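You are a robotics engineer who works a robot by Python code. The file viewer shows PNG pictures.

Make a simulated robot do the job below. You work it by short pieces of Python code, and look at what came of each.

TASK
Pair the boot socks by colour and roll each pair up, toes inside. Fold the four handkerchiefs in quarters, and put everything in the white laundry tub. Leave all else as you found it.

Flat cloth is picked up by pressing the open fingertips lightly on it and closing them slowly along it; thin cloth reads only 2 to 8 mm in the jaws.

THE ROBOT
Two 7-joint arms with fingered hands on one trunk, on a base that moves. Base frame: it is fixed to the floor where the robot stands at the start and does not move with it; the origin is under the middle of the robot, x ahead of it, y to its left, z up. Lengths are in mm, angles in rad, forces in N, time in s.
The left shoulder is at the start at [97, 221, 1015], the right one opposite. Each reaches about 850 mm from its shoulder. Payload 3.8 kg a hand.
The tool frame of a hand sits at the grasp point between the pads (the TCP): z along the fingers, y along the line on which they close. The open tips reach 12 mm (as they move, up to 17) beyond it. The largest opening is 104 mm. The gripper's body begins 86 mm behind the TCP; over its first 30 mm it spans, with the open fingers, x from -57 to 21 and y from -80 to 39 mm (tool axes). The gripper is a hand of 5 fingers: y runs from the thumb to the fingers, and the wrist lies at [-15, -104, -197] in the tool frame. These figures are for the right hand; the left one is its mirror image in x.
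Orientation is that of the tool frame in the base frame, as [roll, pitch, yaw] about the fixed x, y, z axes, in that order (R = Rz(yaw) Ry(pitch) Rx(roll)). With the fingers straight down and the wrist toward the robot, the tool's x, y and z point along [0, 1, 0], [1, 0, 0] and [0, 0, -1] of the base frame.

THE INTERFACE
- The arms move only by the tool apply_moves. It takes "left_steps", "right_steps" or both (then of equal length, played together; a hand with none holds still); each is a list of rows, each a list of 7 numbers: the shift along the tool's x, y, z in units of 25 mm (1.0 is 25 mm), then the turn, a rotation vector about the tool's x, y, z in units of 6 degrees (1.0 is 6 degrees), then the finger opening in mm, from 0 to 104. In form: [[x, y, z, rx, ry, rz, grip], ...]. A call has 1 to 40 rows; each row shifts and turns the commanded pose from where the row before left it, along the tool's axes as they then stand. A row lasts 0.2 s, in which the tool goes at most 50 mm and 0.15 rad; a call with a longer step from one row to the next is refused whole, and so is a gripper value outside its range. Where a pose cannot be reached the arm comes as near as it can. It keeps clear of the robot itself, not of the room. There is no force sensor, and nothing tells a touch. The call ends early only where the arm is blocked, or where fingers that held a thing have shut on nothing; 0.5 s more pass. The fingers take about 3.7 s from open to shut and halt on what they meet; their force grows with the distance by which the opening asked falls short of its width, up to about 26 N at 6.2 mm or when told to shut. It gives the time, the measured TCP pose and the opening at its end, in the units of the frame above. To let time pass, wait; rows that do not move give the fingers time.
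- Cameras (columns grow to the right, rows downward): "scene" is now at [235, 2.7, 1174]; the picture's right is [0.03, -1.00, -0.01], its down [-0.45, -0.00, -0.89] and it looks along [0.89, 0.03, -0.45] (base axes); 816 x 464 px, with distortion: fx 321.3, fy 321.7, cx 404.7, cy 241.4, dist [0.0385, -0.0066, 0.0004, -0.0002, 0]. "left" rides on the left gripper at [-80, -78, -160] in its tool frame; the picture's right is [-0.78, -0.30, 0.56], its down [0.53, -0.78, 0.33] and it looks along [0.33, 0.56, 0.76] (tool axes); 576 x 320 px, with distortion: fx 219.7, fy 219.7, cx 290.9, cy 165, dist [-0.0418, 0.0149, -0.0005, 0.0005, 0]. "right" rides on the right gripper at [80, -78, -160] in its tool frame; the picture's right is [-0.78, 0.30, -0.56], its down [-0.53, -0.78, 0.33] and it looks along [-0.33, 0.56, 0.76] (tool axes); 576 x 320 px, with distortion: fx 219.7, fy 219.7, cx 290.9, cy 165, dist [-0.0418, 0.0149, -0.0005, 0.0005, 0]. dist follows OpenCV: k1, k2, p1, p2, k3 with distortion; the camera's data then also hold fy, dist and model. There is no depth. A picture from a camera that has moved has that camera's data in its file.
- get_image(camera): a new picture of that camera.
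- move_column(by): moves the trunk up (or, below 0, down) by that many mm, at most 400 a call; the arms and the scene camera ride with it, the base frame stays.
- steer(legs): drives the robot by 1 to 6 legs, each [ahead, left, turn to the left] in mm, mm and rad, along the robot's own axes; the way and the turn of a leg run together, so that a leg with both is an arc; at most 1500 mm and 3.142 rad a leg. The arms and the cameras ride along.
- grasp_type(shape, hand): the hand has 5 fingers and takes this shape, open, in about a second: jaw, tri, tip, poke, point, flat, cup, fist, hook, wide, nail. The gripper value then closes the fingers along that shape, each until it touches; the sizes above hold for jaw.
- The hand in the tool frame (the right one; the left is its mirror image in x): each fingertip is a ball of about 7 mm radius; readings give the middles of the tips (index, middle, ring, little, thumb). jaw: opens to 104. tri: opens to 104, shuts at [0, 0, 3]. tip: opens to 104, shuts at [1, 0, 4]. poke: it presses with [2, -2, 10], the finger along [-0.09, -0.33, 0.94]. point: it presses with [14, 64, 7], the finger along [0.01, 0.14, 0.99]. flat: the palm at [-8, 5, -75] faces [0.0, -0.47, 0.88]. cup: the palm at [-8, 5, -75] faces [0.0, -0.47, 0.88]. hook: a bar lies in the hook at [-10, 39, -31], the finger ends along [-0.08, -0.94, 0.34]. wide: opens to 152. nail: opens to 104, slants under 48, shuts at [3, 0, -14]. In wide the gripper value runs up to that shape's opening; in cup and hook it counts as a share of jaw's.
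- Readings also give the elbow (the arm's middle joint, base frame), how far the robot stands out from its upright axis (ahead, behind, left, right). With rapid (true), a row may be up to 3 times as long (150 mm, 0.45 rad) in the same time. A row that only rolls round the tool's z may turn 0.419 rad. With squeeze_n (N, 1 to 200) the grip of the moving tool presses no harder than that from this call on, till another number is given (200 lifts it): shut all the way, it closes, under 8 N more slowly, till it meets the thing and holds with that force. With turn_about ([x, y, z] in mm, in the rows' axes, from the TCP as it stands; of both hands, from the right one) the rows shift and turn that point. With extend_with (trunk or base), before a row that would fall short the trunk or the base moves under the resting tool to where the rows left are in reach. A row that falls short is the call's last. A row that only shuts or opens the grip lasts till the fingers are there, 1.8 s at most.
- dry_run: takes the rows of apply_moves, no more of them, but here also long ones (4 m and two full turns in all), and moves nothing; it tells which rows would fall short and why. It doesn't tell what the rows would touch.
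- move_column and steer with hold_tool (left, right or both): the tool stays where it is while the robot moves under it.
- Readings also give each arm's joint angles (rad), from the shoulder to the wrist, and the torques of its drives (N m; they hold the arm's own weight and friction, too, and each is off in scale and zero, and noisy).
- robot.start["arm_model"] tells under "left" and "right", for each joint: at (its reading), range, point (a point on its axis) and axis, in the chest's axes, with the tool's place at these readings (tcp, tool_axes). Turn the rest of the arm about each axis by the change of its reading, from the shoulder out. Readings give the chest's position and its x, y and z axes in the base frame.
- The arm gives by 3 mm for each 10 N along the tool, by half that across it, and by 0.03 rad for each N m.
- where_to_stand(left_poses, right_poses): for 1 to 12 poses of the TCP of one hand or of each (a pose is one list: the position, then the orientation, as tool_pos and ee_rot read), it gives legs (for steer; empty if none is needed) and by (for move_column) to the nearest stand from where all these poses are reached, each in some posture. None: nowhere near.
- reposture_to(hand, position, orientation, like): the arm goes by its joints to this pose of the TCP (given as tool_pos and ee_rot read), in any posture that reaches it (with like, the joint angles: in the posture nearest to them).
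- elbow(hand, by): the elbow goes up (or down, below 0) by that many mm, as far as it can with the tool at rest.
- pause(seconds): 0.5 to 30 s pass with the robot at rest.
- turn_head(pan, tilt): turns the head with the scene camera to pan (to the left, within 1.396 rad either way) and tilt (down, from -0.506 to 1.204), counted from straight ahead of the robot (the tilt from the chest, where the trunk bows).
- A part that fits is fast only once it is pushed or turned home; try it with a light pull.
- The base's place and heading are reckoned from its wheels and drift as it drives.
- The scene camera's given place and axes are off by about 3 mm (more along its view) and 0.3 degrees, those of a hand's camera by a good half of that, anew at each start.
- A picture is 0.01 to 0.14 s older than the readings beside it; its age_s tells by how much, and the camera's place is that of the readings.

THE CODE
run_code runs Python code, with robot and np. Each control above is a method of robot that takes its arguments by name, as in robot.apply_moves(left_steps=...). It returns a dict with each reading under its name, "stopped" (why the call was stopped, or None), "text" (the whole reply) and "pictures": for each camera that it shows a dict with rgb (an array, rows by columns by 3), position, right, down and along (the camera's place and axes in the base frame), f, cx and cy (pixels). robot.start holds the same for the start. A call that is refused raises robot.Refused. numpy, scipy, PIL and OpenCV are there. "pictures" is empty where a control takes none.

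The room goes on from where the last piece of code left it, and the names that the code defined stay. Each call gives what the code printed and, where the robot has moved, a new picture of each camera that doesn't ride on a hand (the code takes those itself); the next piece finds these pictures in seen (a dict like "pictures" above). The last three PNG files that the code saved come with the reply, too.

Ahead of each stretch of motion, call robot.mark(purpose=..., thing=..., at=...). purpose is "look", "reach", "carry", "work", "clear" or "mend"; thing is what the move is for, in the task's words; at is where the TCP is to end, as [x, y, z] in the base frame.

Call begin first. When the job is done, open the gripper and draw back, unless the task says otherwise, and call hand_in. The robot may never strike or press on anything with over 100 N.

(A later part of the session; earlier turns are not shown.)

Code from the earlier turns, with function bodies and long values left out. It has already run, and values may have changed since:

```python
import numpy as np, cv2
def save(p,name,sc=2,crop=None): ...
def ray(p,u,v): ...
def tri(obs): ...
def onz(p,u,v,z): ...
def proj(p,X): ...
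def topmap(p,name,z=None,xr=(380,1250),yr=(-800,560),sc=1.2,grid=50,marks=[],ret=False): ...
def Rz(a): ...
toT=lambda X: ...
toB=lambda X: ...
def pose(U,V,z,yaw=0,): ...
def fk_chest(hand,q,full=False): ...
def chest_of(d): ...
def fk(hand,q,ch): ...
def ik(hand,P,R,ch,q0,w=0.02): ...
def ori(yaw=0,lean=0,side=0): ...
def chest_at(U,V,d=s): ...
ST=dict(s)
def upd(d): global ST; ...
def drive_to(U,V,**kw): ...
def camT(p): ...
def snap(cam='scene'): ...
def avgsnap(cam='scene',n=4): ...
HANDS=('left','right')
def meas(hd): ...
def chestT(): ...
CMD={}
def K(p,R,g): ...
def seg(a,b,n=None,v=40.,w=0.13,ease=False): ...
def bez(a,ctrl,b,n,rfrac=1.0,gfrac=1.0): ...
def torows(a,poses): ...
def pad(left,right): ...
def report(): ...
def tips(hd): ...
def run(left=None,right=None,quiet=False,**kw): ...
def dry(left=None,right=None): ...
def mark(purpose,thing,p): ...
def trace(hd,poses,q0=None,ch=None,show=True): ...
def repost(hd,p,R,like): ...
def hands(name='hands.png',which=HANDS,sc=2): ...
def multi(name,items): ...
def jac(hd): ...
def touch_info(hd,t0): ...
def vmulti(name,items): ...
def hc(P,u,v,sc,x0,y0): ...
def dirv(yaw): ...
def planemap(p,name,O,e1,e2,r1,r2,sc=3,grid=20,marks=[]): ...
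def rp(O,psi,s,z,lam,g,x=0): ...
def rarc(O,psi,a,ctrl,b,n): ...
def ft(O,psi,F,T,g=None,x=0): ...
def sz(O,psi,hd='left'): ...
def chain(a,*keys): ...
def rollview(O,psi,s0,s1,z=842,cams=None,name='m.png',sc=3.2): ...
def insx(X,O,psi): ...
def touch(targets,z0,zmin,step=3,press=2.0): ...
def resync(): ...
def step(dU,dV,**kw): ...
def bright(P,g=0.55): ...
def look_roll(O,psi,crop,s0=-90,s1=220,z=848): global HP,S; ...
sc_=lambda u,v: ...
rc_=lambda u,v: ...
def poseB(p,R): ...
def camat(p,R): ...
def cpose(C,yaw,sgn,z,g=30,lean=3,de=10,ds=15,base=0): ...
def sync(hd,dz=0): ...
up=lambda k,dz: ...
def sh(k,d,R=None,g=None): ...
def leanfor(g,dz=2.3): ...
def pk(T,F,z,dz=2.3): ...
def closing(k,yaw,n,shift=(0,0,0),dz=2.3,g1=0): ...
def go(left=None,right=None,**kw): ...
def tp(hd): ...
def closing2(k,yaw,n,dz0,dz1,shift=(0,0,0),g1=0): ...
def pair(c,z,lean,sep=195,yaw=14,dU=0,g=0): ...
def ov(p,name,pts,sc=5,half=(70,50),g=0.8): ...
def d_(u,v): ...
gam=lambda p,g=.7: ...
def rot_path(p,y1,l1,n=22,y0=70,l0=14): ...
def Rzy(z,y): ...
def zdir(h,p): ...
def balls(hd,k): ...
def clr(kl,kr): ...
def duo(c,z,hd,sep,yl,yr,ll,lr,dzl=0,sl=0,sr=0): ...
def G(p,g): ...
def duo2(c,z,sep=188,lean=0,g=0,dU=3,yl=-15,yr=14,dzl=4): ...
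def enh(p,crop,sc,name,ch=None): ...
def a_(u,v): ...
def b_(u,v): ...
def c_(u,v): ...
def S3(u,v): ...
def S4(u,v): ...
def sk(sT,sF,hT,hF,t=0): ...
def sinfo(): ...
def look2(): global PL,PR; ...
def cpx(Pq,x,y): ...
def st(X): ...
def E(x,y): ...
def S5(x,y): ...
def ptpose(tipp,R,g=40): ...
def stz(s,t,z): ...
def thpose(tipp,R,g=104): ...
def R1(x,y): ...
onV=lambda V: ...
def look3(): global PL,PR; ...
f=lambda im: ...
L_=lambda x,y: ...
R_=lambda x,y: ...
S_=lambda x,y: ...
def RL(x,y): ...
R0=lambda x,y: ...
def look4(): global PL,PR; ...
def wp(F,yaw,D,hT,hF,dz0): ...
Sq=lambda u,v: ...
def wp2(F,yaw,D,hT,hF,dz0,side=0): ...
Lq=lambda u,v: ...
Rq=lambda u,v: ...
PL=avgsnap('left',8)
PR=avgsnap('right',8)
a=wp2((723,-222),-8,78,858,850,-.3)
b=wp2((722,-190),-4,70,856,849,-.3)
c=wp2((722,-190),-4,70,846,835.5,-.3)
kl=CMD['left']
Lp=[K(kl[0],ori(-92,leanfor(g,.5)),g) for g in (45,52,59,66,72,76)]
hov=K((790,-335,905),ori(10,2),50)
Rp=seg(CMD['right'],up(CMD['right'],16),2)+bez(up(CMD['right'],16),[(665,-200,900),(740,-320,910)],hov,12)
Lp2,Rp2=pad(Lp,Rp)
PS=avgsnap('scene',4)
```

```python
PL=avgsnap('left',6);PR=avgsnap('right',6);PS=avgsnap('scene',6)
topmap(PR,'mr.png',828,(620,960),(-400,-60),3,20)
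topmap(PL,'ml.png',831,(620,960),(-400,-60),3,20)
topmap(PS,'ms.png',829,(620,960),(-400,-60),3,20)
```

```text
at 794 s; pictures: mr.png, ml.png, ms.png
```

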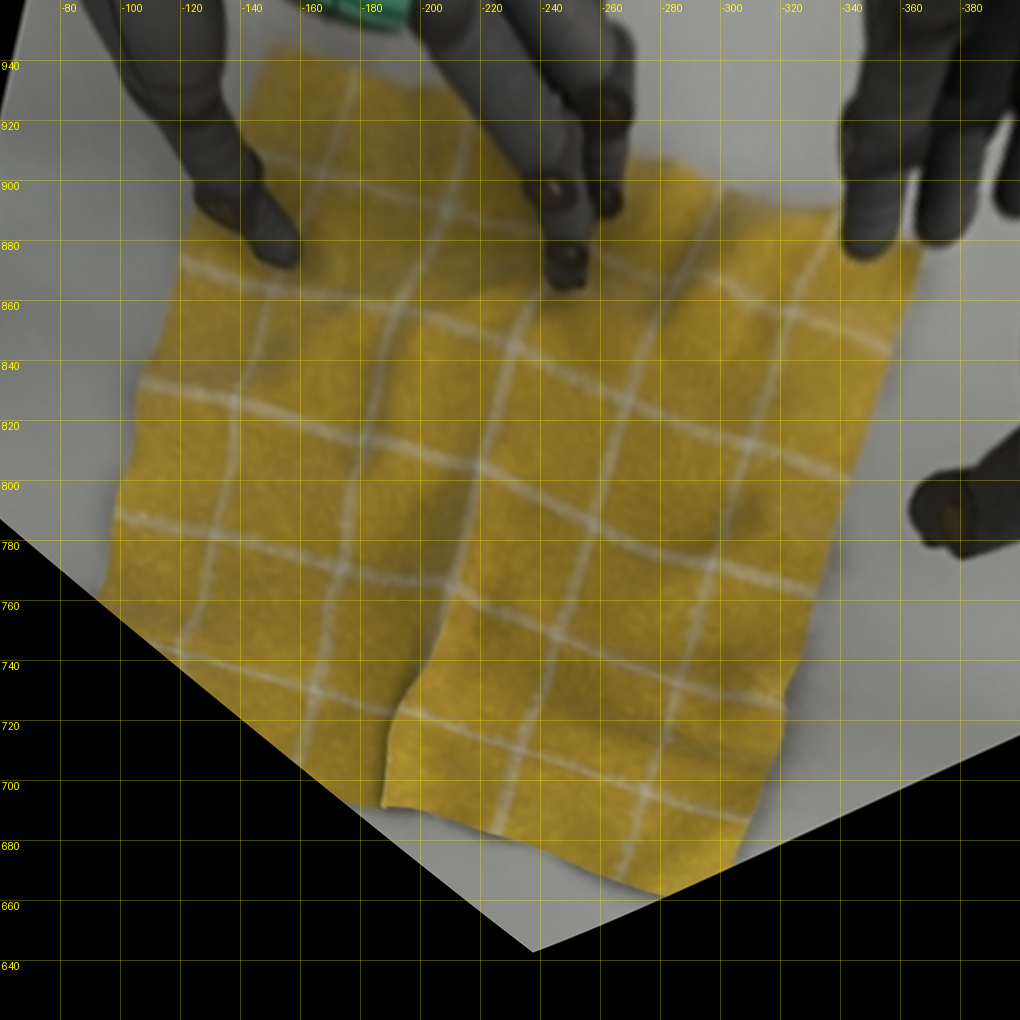

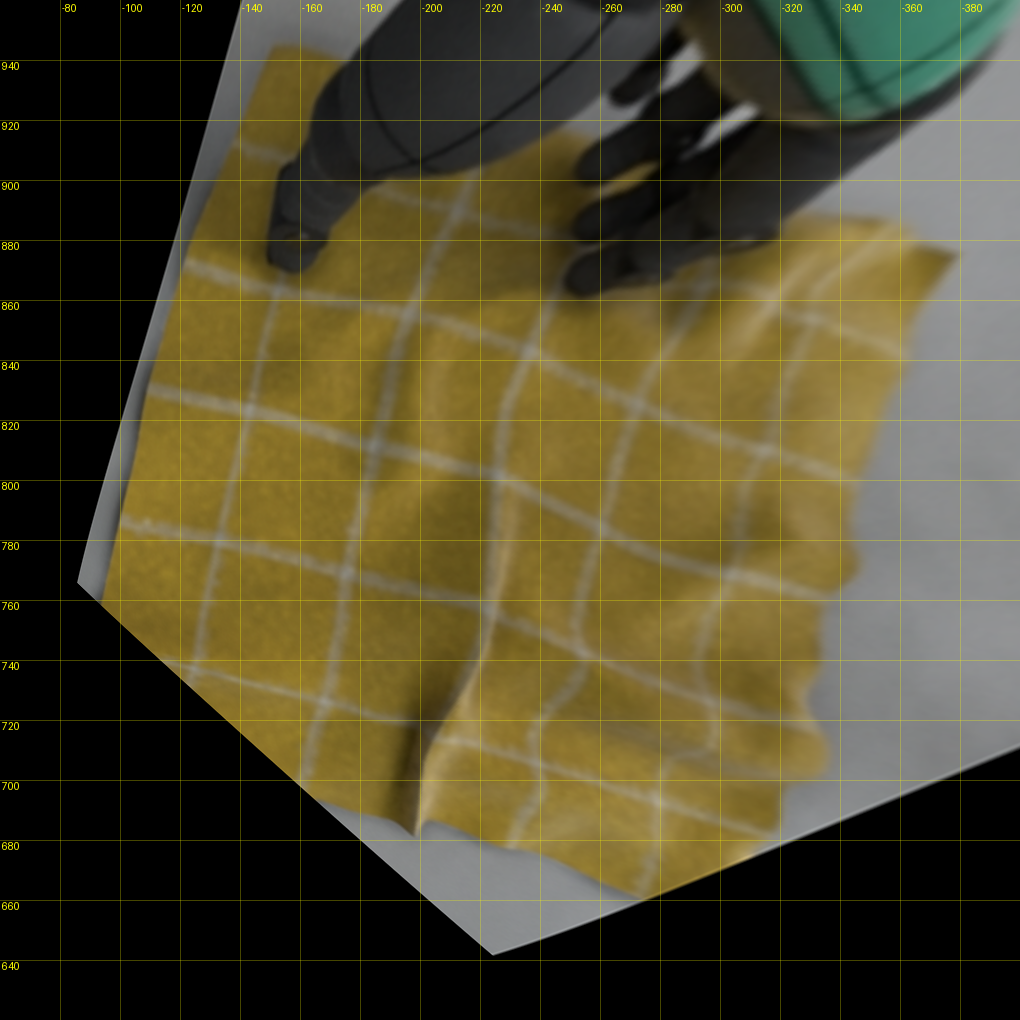

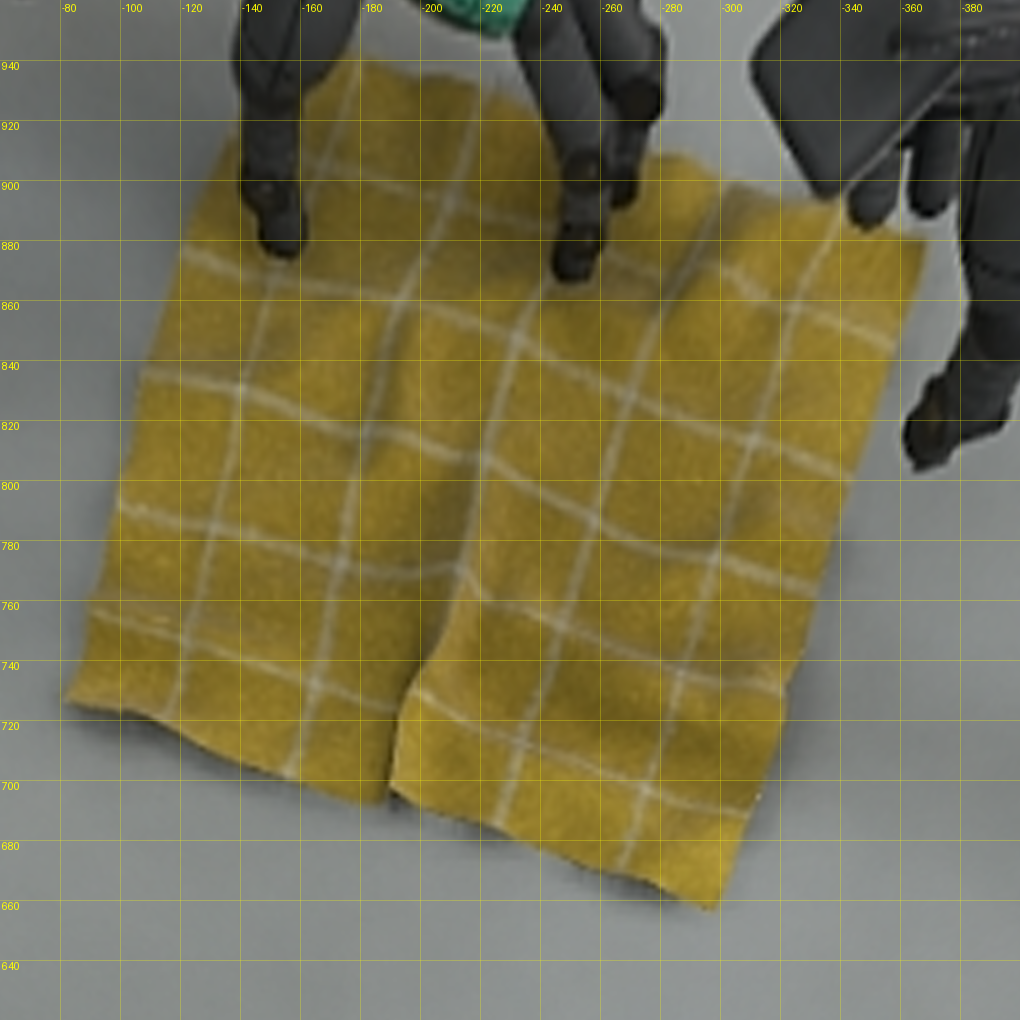

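```python
base=-17
gl=K((825,-133,838.5),ori(base-14,leanfor(50,.5)),50)
gr=K((769,-307,833.3),ori(base+14,leanfor(50,-.6)),50)
Lp=seg(CMD['left'],up(CMD['left'],14),2)+bez(up(CMD['left'],14),[(860,-185,885),(828,-135,885)],up(gl,22),12)
Rp=seg(CMD['right'],up(gr,22),14)
print([round(float(clr(a,b)[0])) for a,b in zip(Lp,Rp)],clr(gl,gr))
mark('reach','yellow handkerchief',gl[0])
d=go(left=Lp,right=Rp)
PL=avgsnap('left',5);PR=avgsnap('right',5)
topmap(PR,'mr.png',828,(640,900),(-400,-160),4,20,[gr[0]])
topmap(PL,'ml.png',831,(690,950),(-300,-60),4,20,[gl[0]])
```

```text
[83, 79, 80, 82, 79, 69, 60, 51, 43, 35, 28, 20, 12, 1] (np.float64(1.3150504283356383), 0, 0)
left p [ 824.2 -132.8  860.1] err [-0.8  0.2 -0.4] rot [-0.1  0.1  0. ] open 49.7 q [ 1.    0.84 -1.09  2.08  0.78 -1.17  0.61] elb [ 569.  214. 1021.]
right p [ 770.  -307.2  854.1] err [ 1.  -0.2 -1.2] rot [-0.2  0.4  0.3] open 50.8 q [ 1.08  0.86 -1.29  2.29  0.51 -1.55  1.37] elb [ 570. -630. 1032.]
at 798 s; pictures: scene, mr.png, ml.png
```

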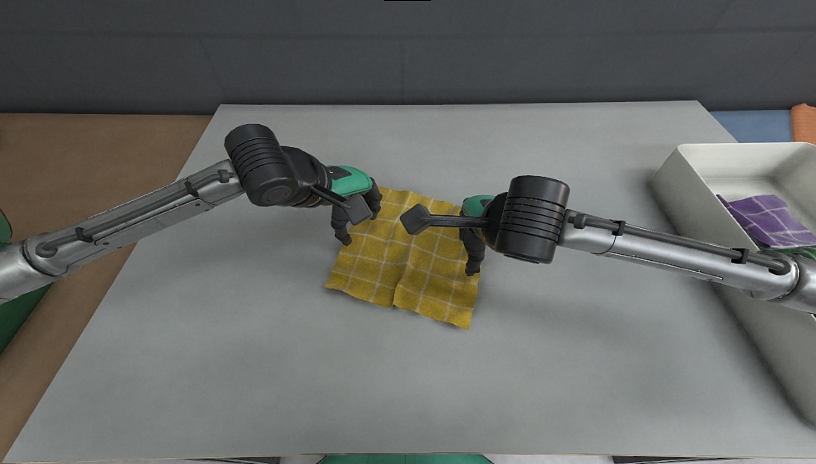

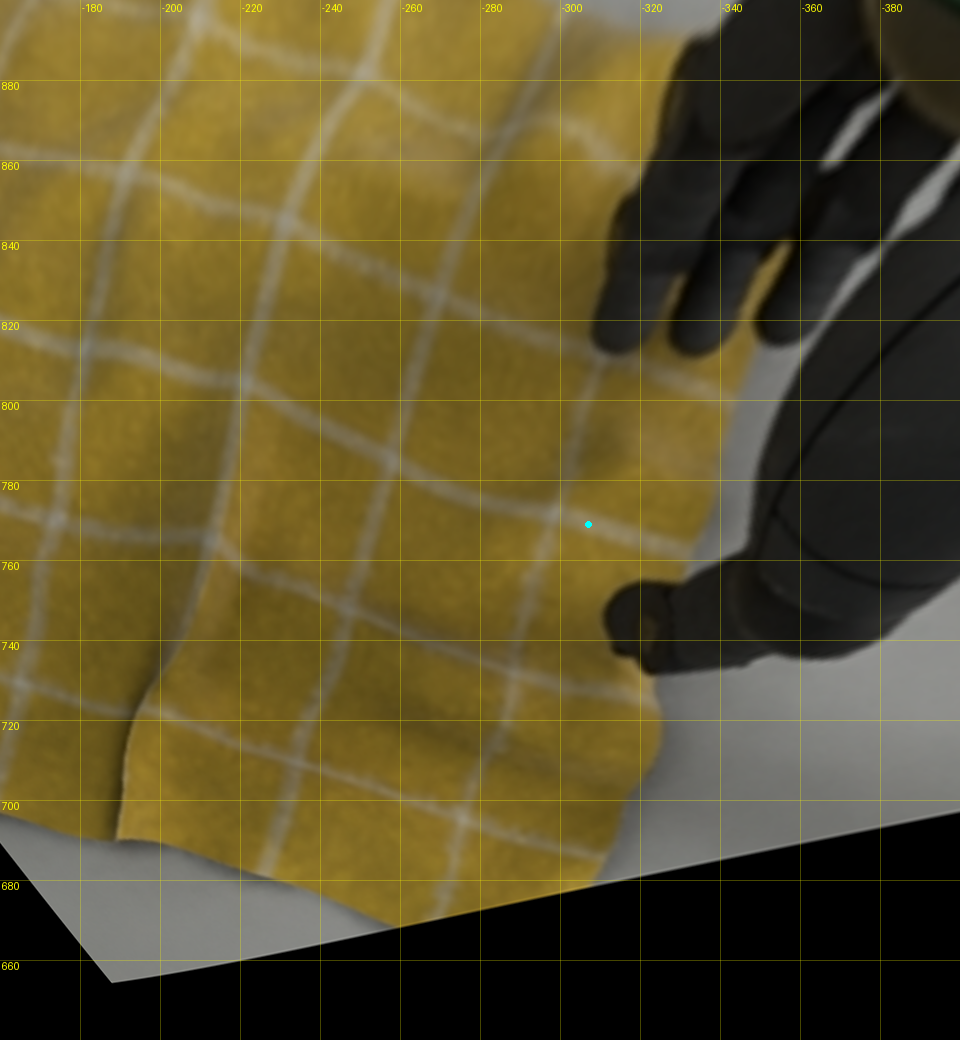

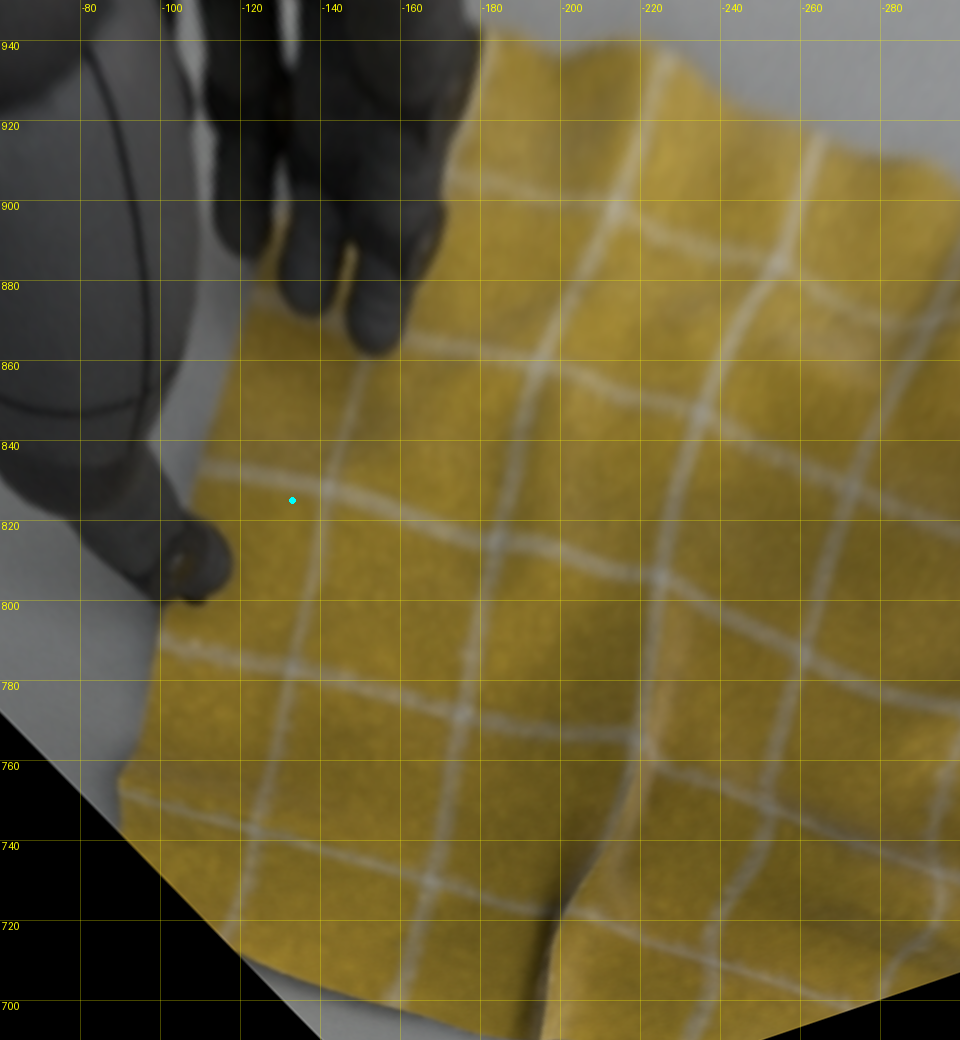

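```python
lat=np.array([-np.sin(np.radians(base)),np.cos(np.radians(base)),0])
gl=K((828,-134,838.5),ori(base-14,leanfor(50,.5)),50)
gr=K((768,-306.5,833.3),ori(base+14,leanfor(50,-.6)),50)
gl2=(gl[0]+lat*3,gl[1],50);gr2=(gr[0]-lat*3,gr[1],50)
Lp=seg(CMD['left'],up(gl,7),2)+seg(up(gl,7),gl,2)+[gl2]*4+closing2(gl2,base-14,8,.5,.9,g1=18)
Rp=seg(CMD['right'],up(gr,7),2)+seg(up(gr,7),gr,2)+[gr2]+closing2(gr2,base+14,8,-.6,0,g1=18)
mark('work','yellow handkerchief: first fold',gl[0])
d=go(left=Lp,right=Rp)
P=hands('h.png',HANDS,2)
```

```text
STOPPED stopped in row 7 (right hand): the held thing left the tool; the commanded pose is now the measured one
time: 800.5
left_tool_pos: [837.8, 41.2, 843.0]
left_ee_rot: [3.136, 0.002, 1.237]
left_opening: 50.4
left_shape: jaw
left_fingertips: [[-6.5, 31.8, 4.1], [11.4, 32.3, 3.9], [27.5, 32.5, 1.3], [43.7, 34.5, -12.3], [-0.5, -34.1, 3.7]]
left_joint angles: [0.972, 0.827, -1.098, 2.046, 0.752, -1.131, 0.597]
left_joint torques: [11.24, 2.82, 5.77, 2.08, -0.26, 0.26, -0.15]
left_elbow: [511.9, 324.0, 1015.1]
right_tool_pos: [817.3, -143.2, 839.6]
right_ee_rot: [3.136, -0.004, 1.723]
right_opening: 45.7
right_shape: jaw
right_fingertips: [[5.5, 33.0, 4.7], [-11.1, 29.8, 4.4], [-28.2, 29.2, -0.2], [-43.0, 29.9, -12.4], [-1.0, -31.1, 3.1]]
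right_joint angles: [1.042, 0.864, -1.311, 2.286, 0.443, -1.522, 1.389]
right_joint torques: [9.11, 1.66, 5.84, 2.35, -0.46, 0.04, -0.06]
right_elbow: [681.9, -501.9, 1026.2]
left joints allow a turn about the tool's z of: [3.491, -1.222]
right joints allow a turn about the tool's z of: [1.571, -4.189]
trunk travel left (down, up): [-229.0, 228.0]
robot x, y, heading: [380.9, -132.0, 0.199]
stands out: [550.0, 340.0, 490.0, 490.0]
chest position: [390.7, -128.0, 1155.8]
chest axes: [[0.9706, 0.1982, -0.1365], [-0.2001, 0.9798, 0.0], [0.1337, 0.0273, 0.9906]]
head pan, tilt: [0.0, 0.798]
stopped in row 7 (right hand): the held thing left the tool; the commanded pose is now the measured one
left p [ 828.3 -132.4  843. ] err [-0.6 -1.3  4.5] rot [ 0.5  1.1 -0. ] open 50.4 q [ 0.97  0.83 -1.1   2.05  0.75 -1.13  0.6 ] elb [ 568.  212. 1015.]
right p [ 770.2 -308.6  839.6] err [3.1 0.7 6.3] rot [ 0.2 -0.3 -0.2] open 45.7 q [ 1.04  0.86 -1.31  2.29  0.44 -1.52  1.39] elb [ 564. -632. 1026.]
at 800 s; pictures: scene, h.png
```

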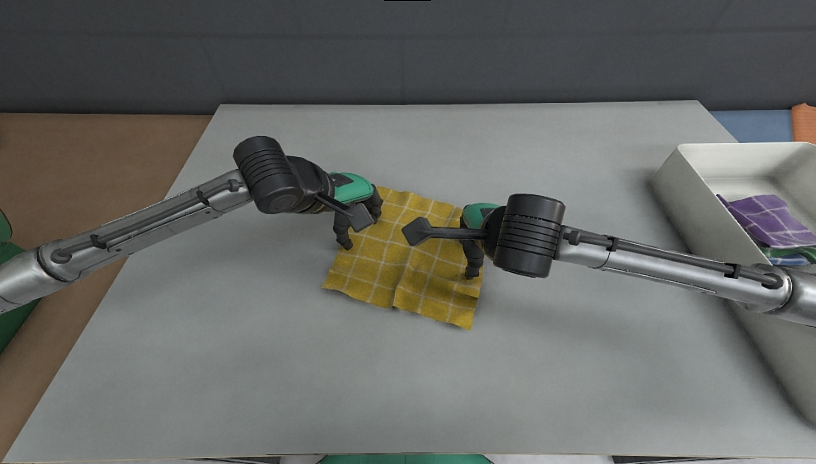

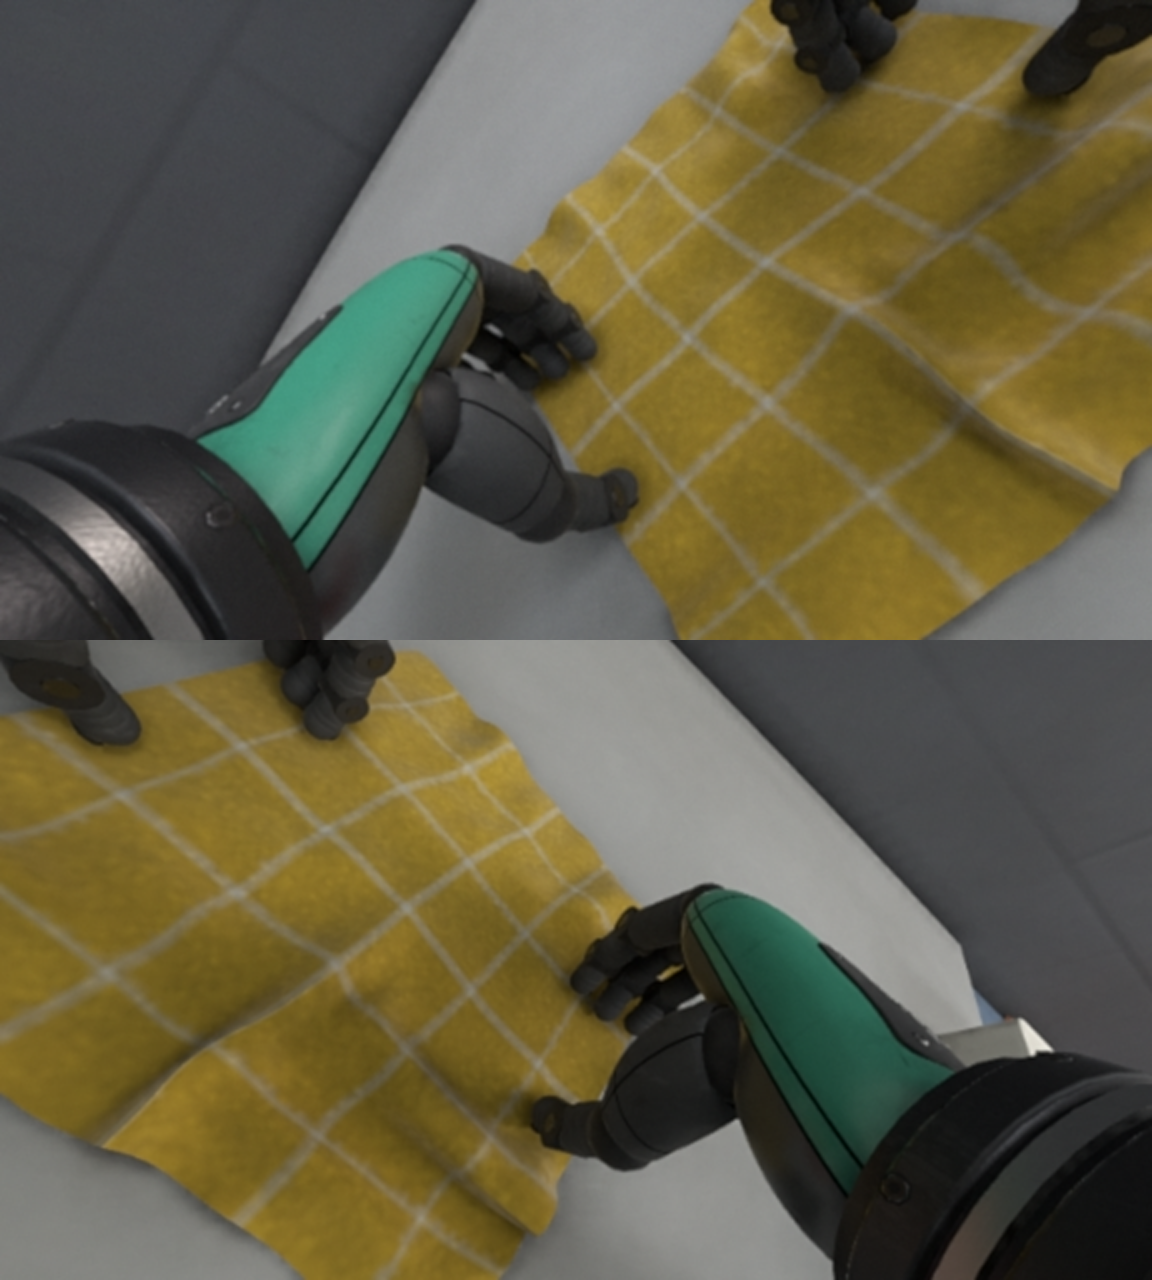

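```python
sync('left');sync('right');CMD['left']=(CMD['left'][0],CMD['left'][1],50.);CMD['right']=(CMD['right'][0],CMD['right'][1],46.)
gr3=K(gr2[0]+np.array([.7,0,.4]),ori(base+14,leanfor(46,-.55)),46)
Lp=[gl2]*4+closing2(gl2,base-14,8,.5,.9,g1=18)
Rp=[gr3]*2+closing2(gr3,base+14,7,-.55,0,g1=18)
d=go(left=Lp,right=Rp)
P=hands('h.png',HANDS,2)
```

```text
left p [ 828.9 -131.1  840.2] err [0.  0.  1.7] rot [-0.3 -0.6 -0.3] open 15.1 q [ 0.95  0.85 -1.1   2.06  0.72 -1.09  0.6 ] elb [ 562.  215. 1014.]
right p [ 768.7 -309.2  836.9] err [0.8 0.2 3.2] rot [-0.  -0.5 -0.2] open 15.1 q [ 1.03  0.86 -1.31  2.28  0.43 -1.52  1.39] elb [ 563. -632. 1025.]
at 804 s; pictures: scene, h.png
```

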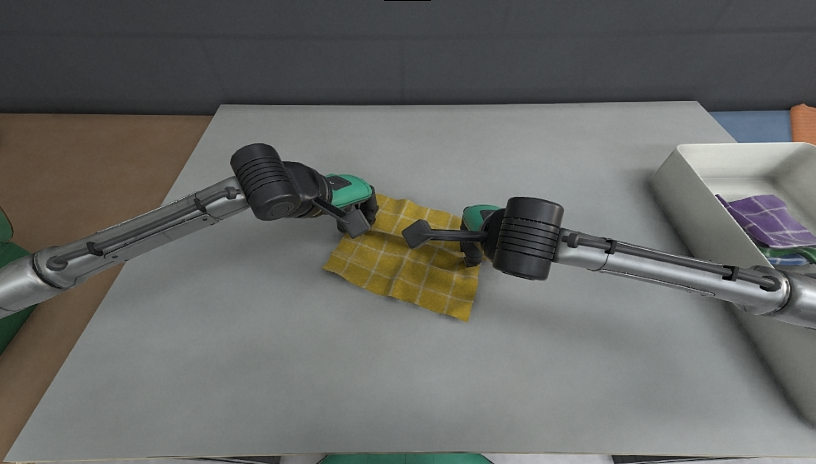

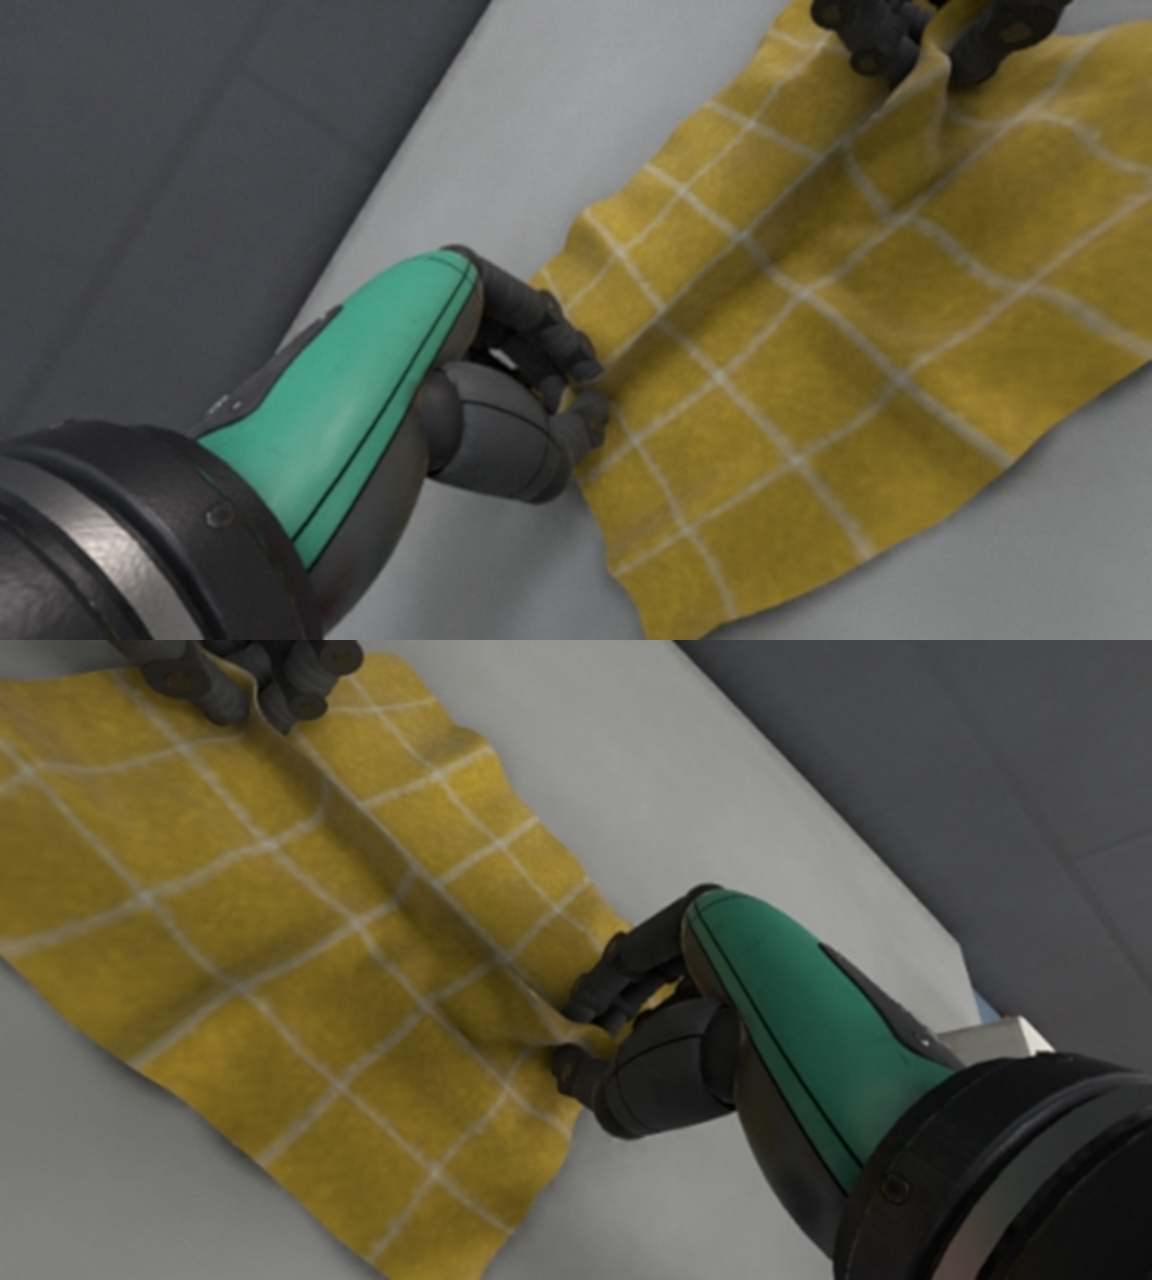

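```python
PL=avgsnap('left',6);PR=avgsnap('right',6)
enh(PL,(380,0,576,110),6,'l.png')
topmap(PR,'mr.png',828,(650,950),(-380,-60),3,20,[CMD['right'][0],CMD['left'][0]])
topmap(PL,'ml.png',831,(650,950),(-380,-60),3,20,[CMD['right'][0],CMD['left'][0]])
print(tp('left'),tp('right'))
```

```text
[[836.2, -142.9, 838.3], [843.8, -127.4, 839.9], [826.5, -132.4, 842.1]] [[780.9, -303.4, 833.4], [781.8, -320.4, 834.5], [761.1, -307.8, 835.5]]
at 804 s; pictures: l.png, mr.png, ml.png
```

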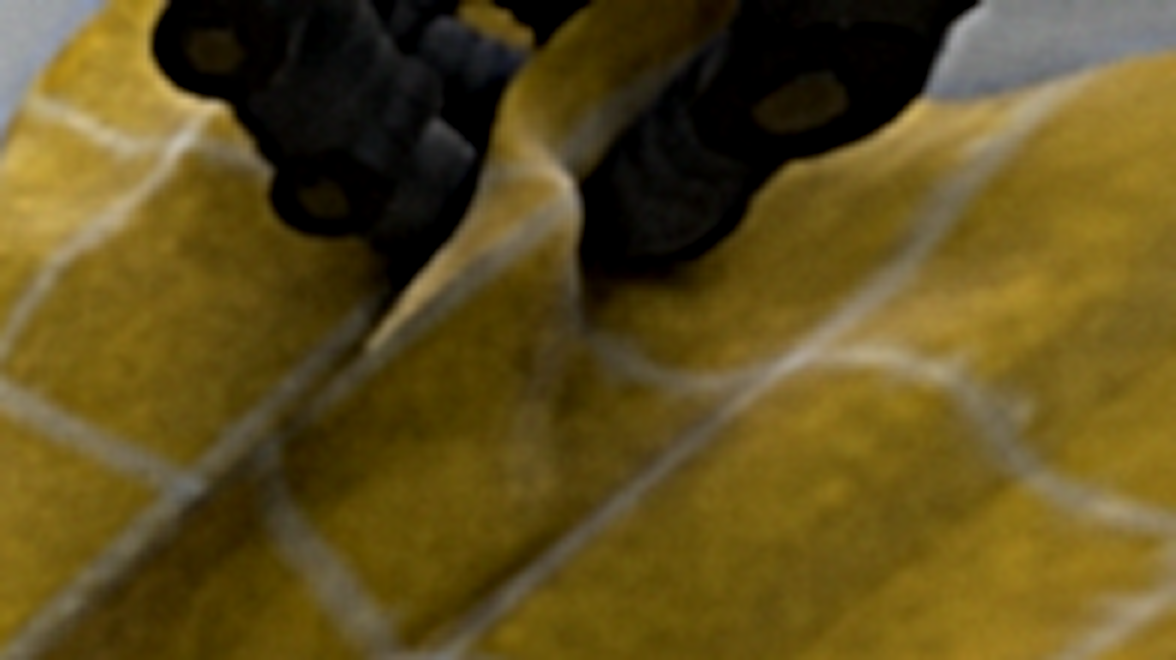

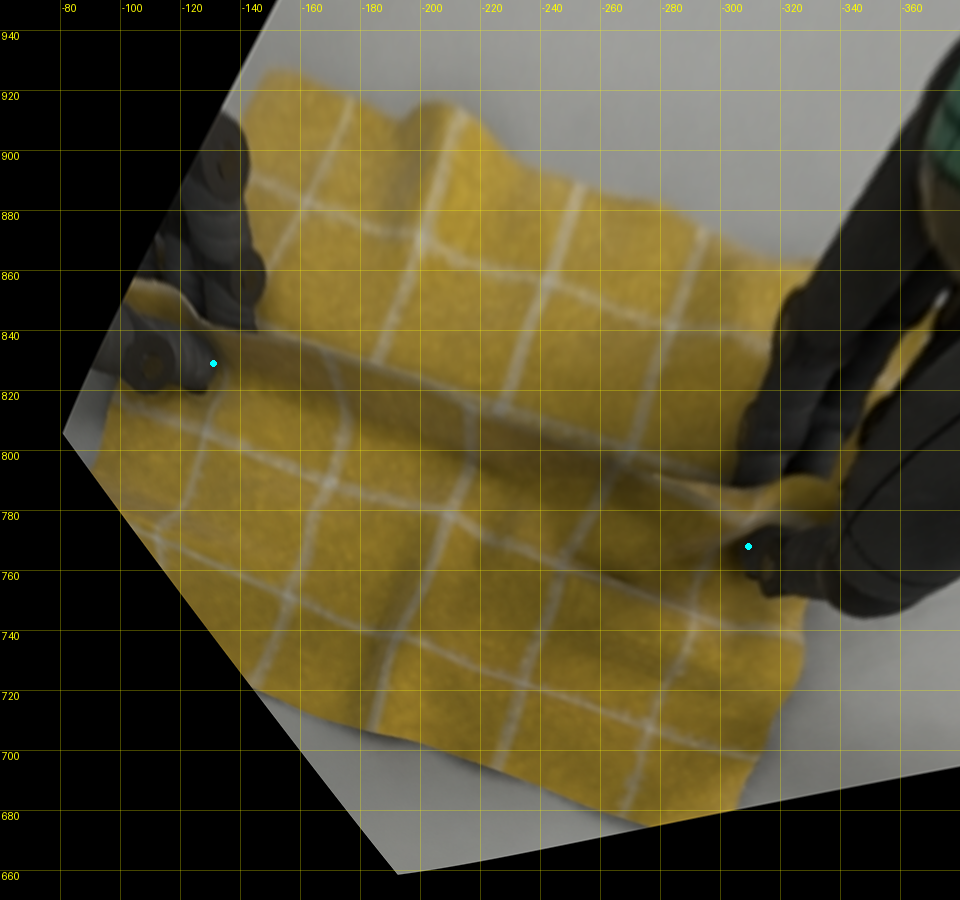

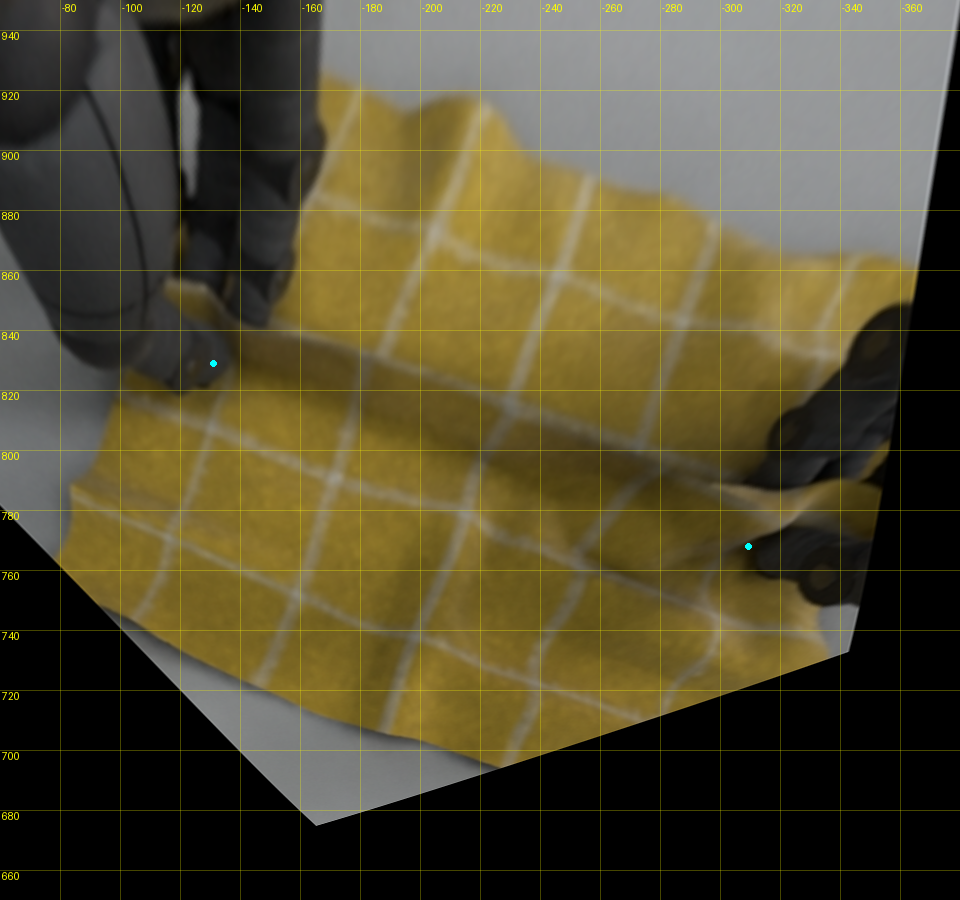

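```python
kl=CMD['left'];kr=CMD['right']
Lp=closing2(kl,base-14,4,.9,1.2);Rp=closing2(kr,base+14,4,0,.3)
Lp+=[Lp[-1]]*3;Rp+=[Rp[-1]]*3
d=go(left=Lp,right=Rp)
if ST['left_opening']>2 and ST['right_opening']>2 and not d.get('stopped'):
    tl,tr=duo2((880,-214),975,190,8,yl=-14,yr=12)
    kl=CMD['left'];kr=CMD['right']
    Lp=bez(kl,[tuple(kl[0]+[0,0,70]),tuple(tl[0]+[-25,0,-20])],tl,16);Rp=bez(kr,[tuple(kr[0]+[0,0,70]),tuple(tr[0]+[-45,0,-20])],tr,16)
    print([round(float(np.linalg.norm((a[0]-b[0])[:2]))) for a,b in zip(Lp,Rp)],[round(float(clr(a,b)[0])) for a,b in zip(Lp,Rp)])
    mark('work','yellow handkerchief: first fold',tr[0])
    d=go(left=Lp,right=Rp)
P=hands('h.png',HANDS,2)
PS=avgsnap('scene',4);save(PS,'s.png',3,(250,80,620,320))
```

```text
left p [ 828.3 -132.5  841.5] err [-0.6 -1.4  3. ] rot [-0.3 -0.5 -0.1] open 1.4 q [ 0.93  0.86 -1.09  2.07  0.69 -1.06  0.62] elb [ 559.  217. 1013.]
right p [ 767.5 -309.3  837.7] err [-0.3  0.1  4. ] rot [ 0.3 -0.3 -0.3] open 6.5 q [ 1.03  0.87 -1.32  2.29  0.42 -1.52  1.4 ] elb [ 561. -634. 1025.]
at 807 s; pictures: scene, h.png, s.png
```

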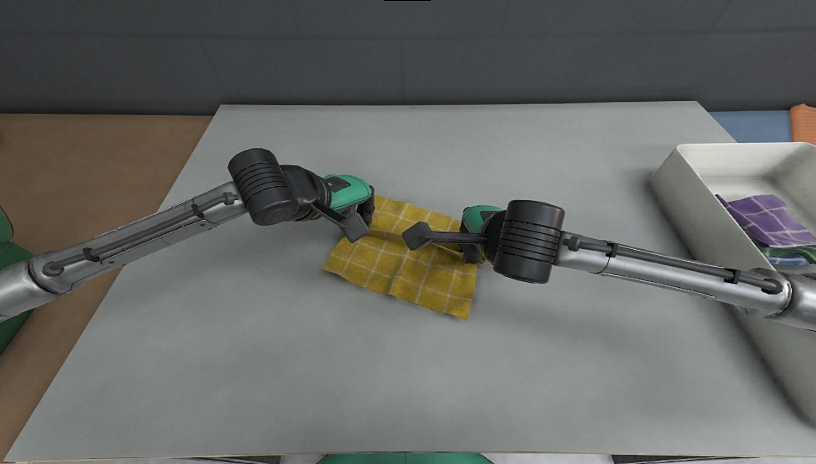

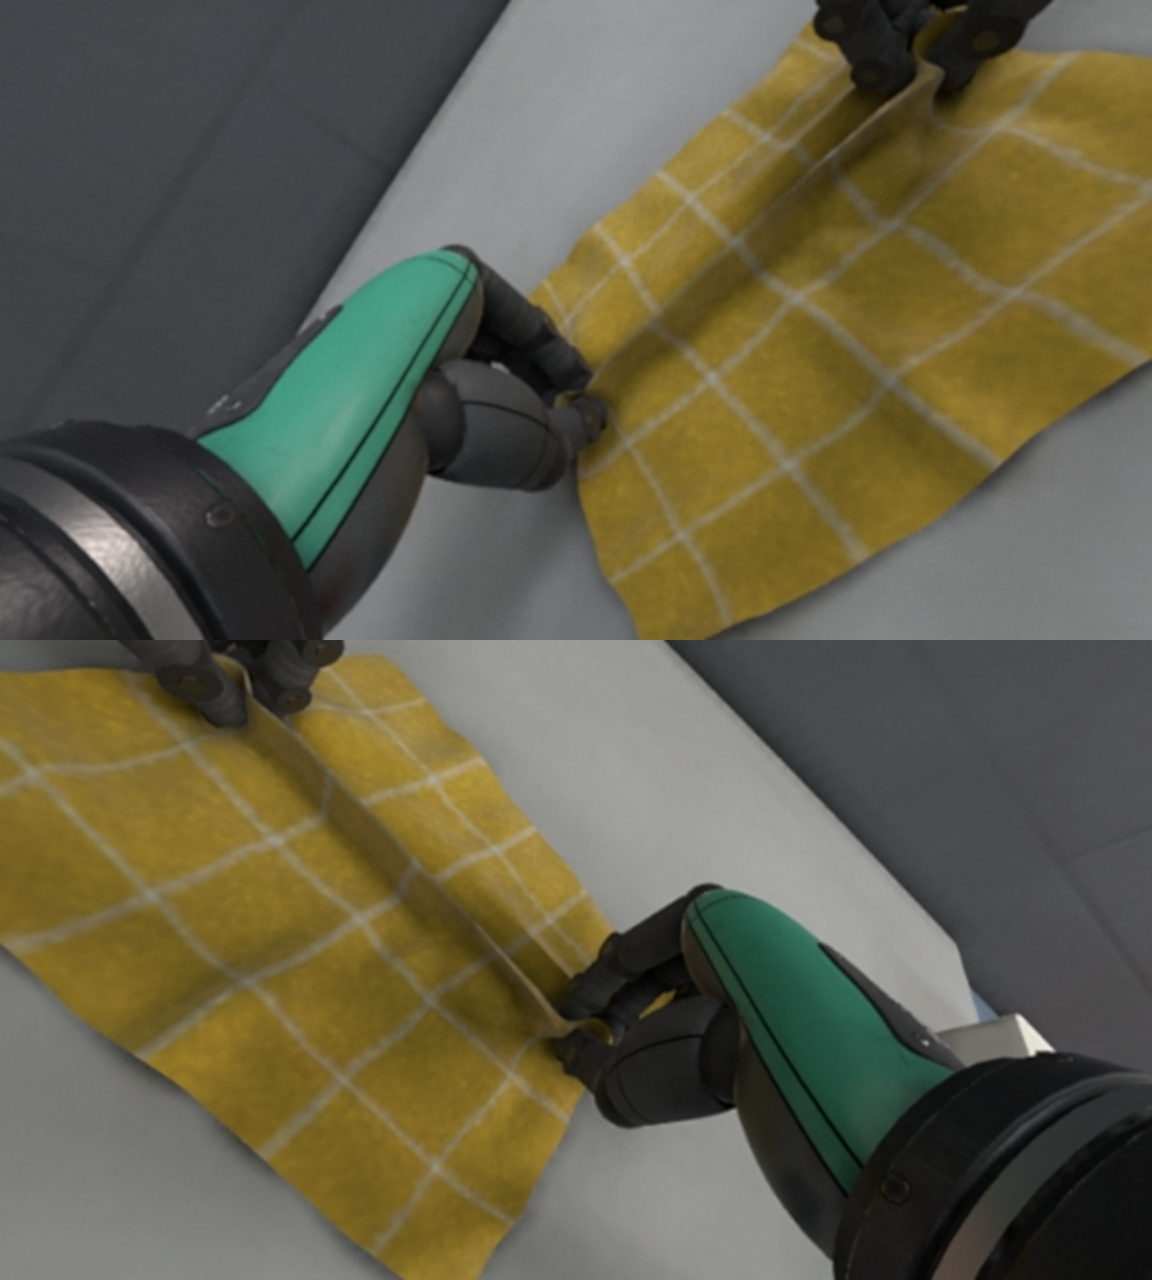

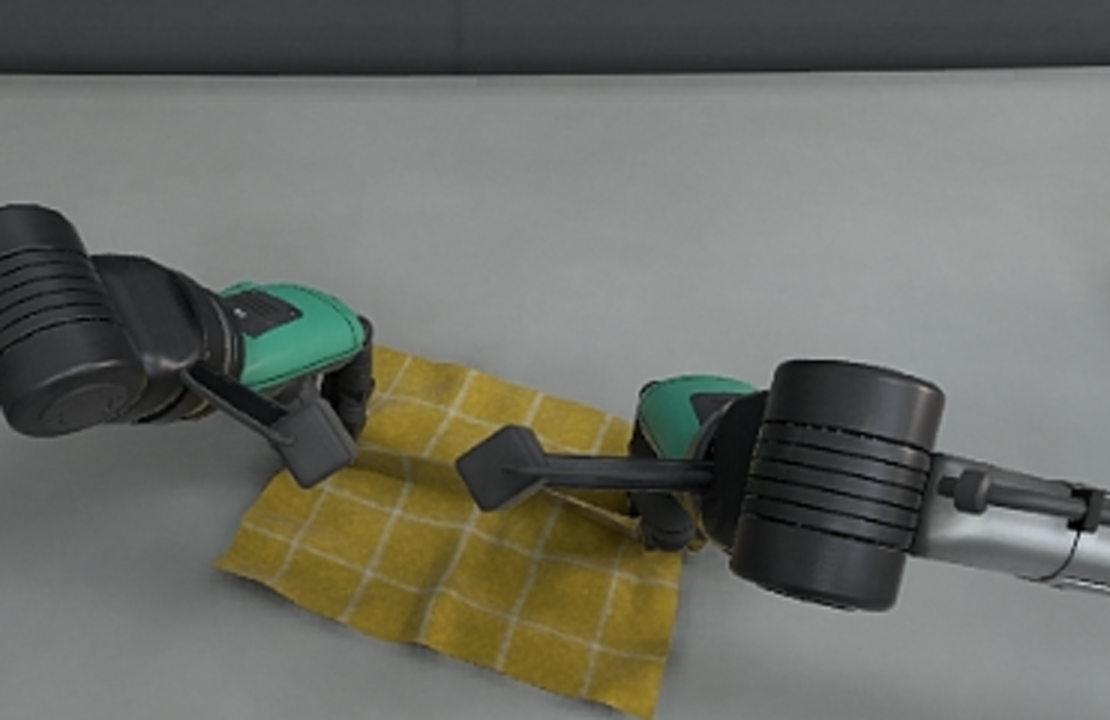

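```python
print(tp('left'),tp('right'))
tl,tr=duo2((880,-214),975,190,8,yl=-14,yr=12)
kl=CMD['left'];kr=CMD['right']
LL=bez(kl,[tuple(kl[0]+[0,0,70]),tuple(tl[0]+[-25,0,-20])],tl,16);RR=bez(kr,[tuple(kr[0]+[0,0,70]),tuple(tr[0]+[-45,0,-20])],tr,16)
print([round(float(np.linalg.norm((a[0]-b[0])[:2]))) for a,b in zip(LL,RR)],[round(float(clr(a,b)[0])) for a,b in zip(LL,RR)],[round(a[0][2]) for a in LL])
mark('work','yellow handkerchief: first fold',tr[0])
d=go(left=LL[:5],right=RR[:5])
P=hands('h.png',HANDS,2)
```

```text
[[835.7, -138.9, 838.4], [838.6, -124.5, 839.6], [827.1, -132.0, 841.1]] [[777.7, -303.0, 834.3], [775.8, -320.6, 835.9], [767.8, -307.5, 839.1]]
[188, 188, 188, 188, 187, 187, 187, 187, 187, 187, 188, 188, 189, 189, 190, 190] [10, 10, 10, 10, 10, 10, 11, 11, 11, 12, 12, 13, 14, 14, 15, 15] [848, 858, 868, 877, 887, 896, 906, 915, 924, 933, 941, 950, 958, 965, 972, 979]
left p [ 833.6 -129.1  885.3] err [-0.1  0.1 -1.5] rot [-0.3  0.3  0.1] open 1.1 q [ 0.98  0.85 -1.03  2.13  0.7  -1.2   0.72] elb [ 566.  217. 1022.]
right p [ 782.6 -309.4  888.5] err [ 0.4 -0.1 -1.6] rot [0.  0.2 0. ] open 2.9 q [ 1.1   0.9  -1.23  2.33  0.54 -1.51  1.28] elb [ 566. -639. 1043.]
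at 808 s; pictures: scene, h.png
```

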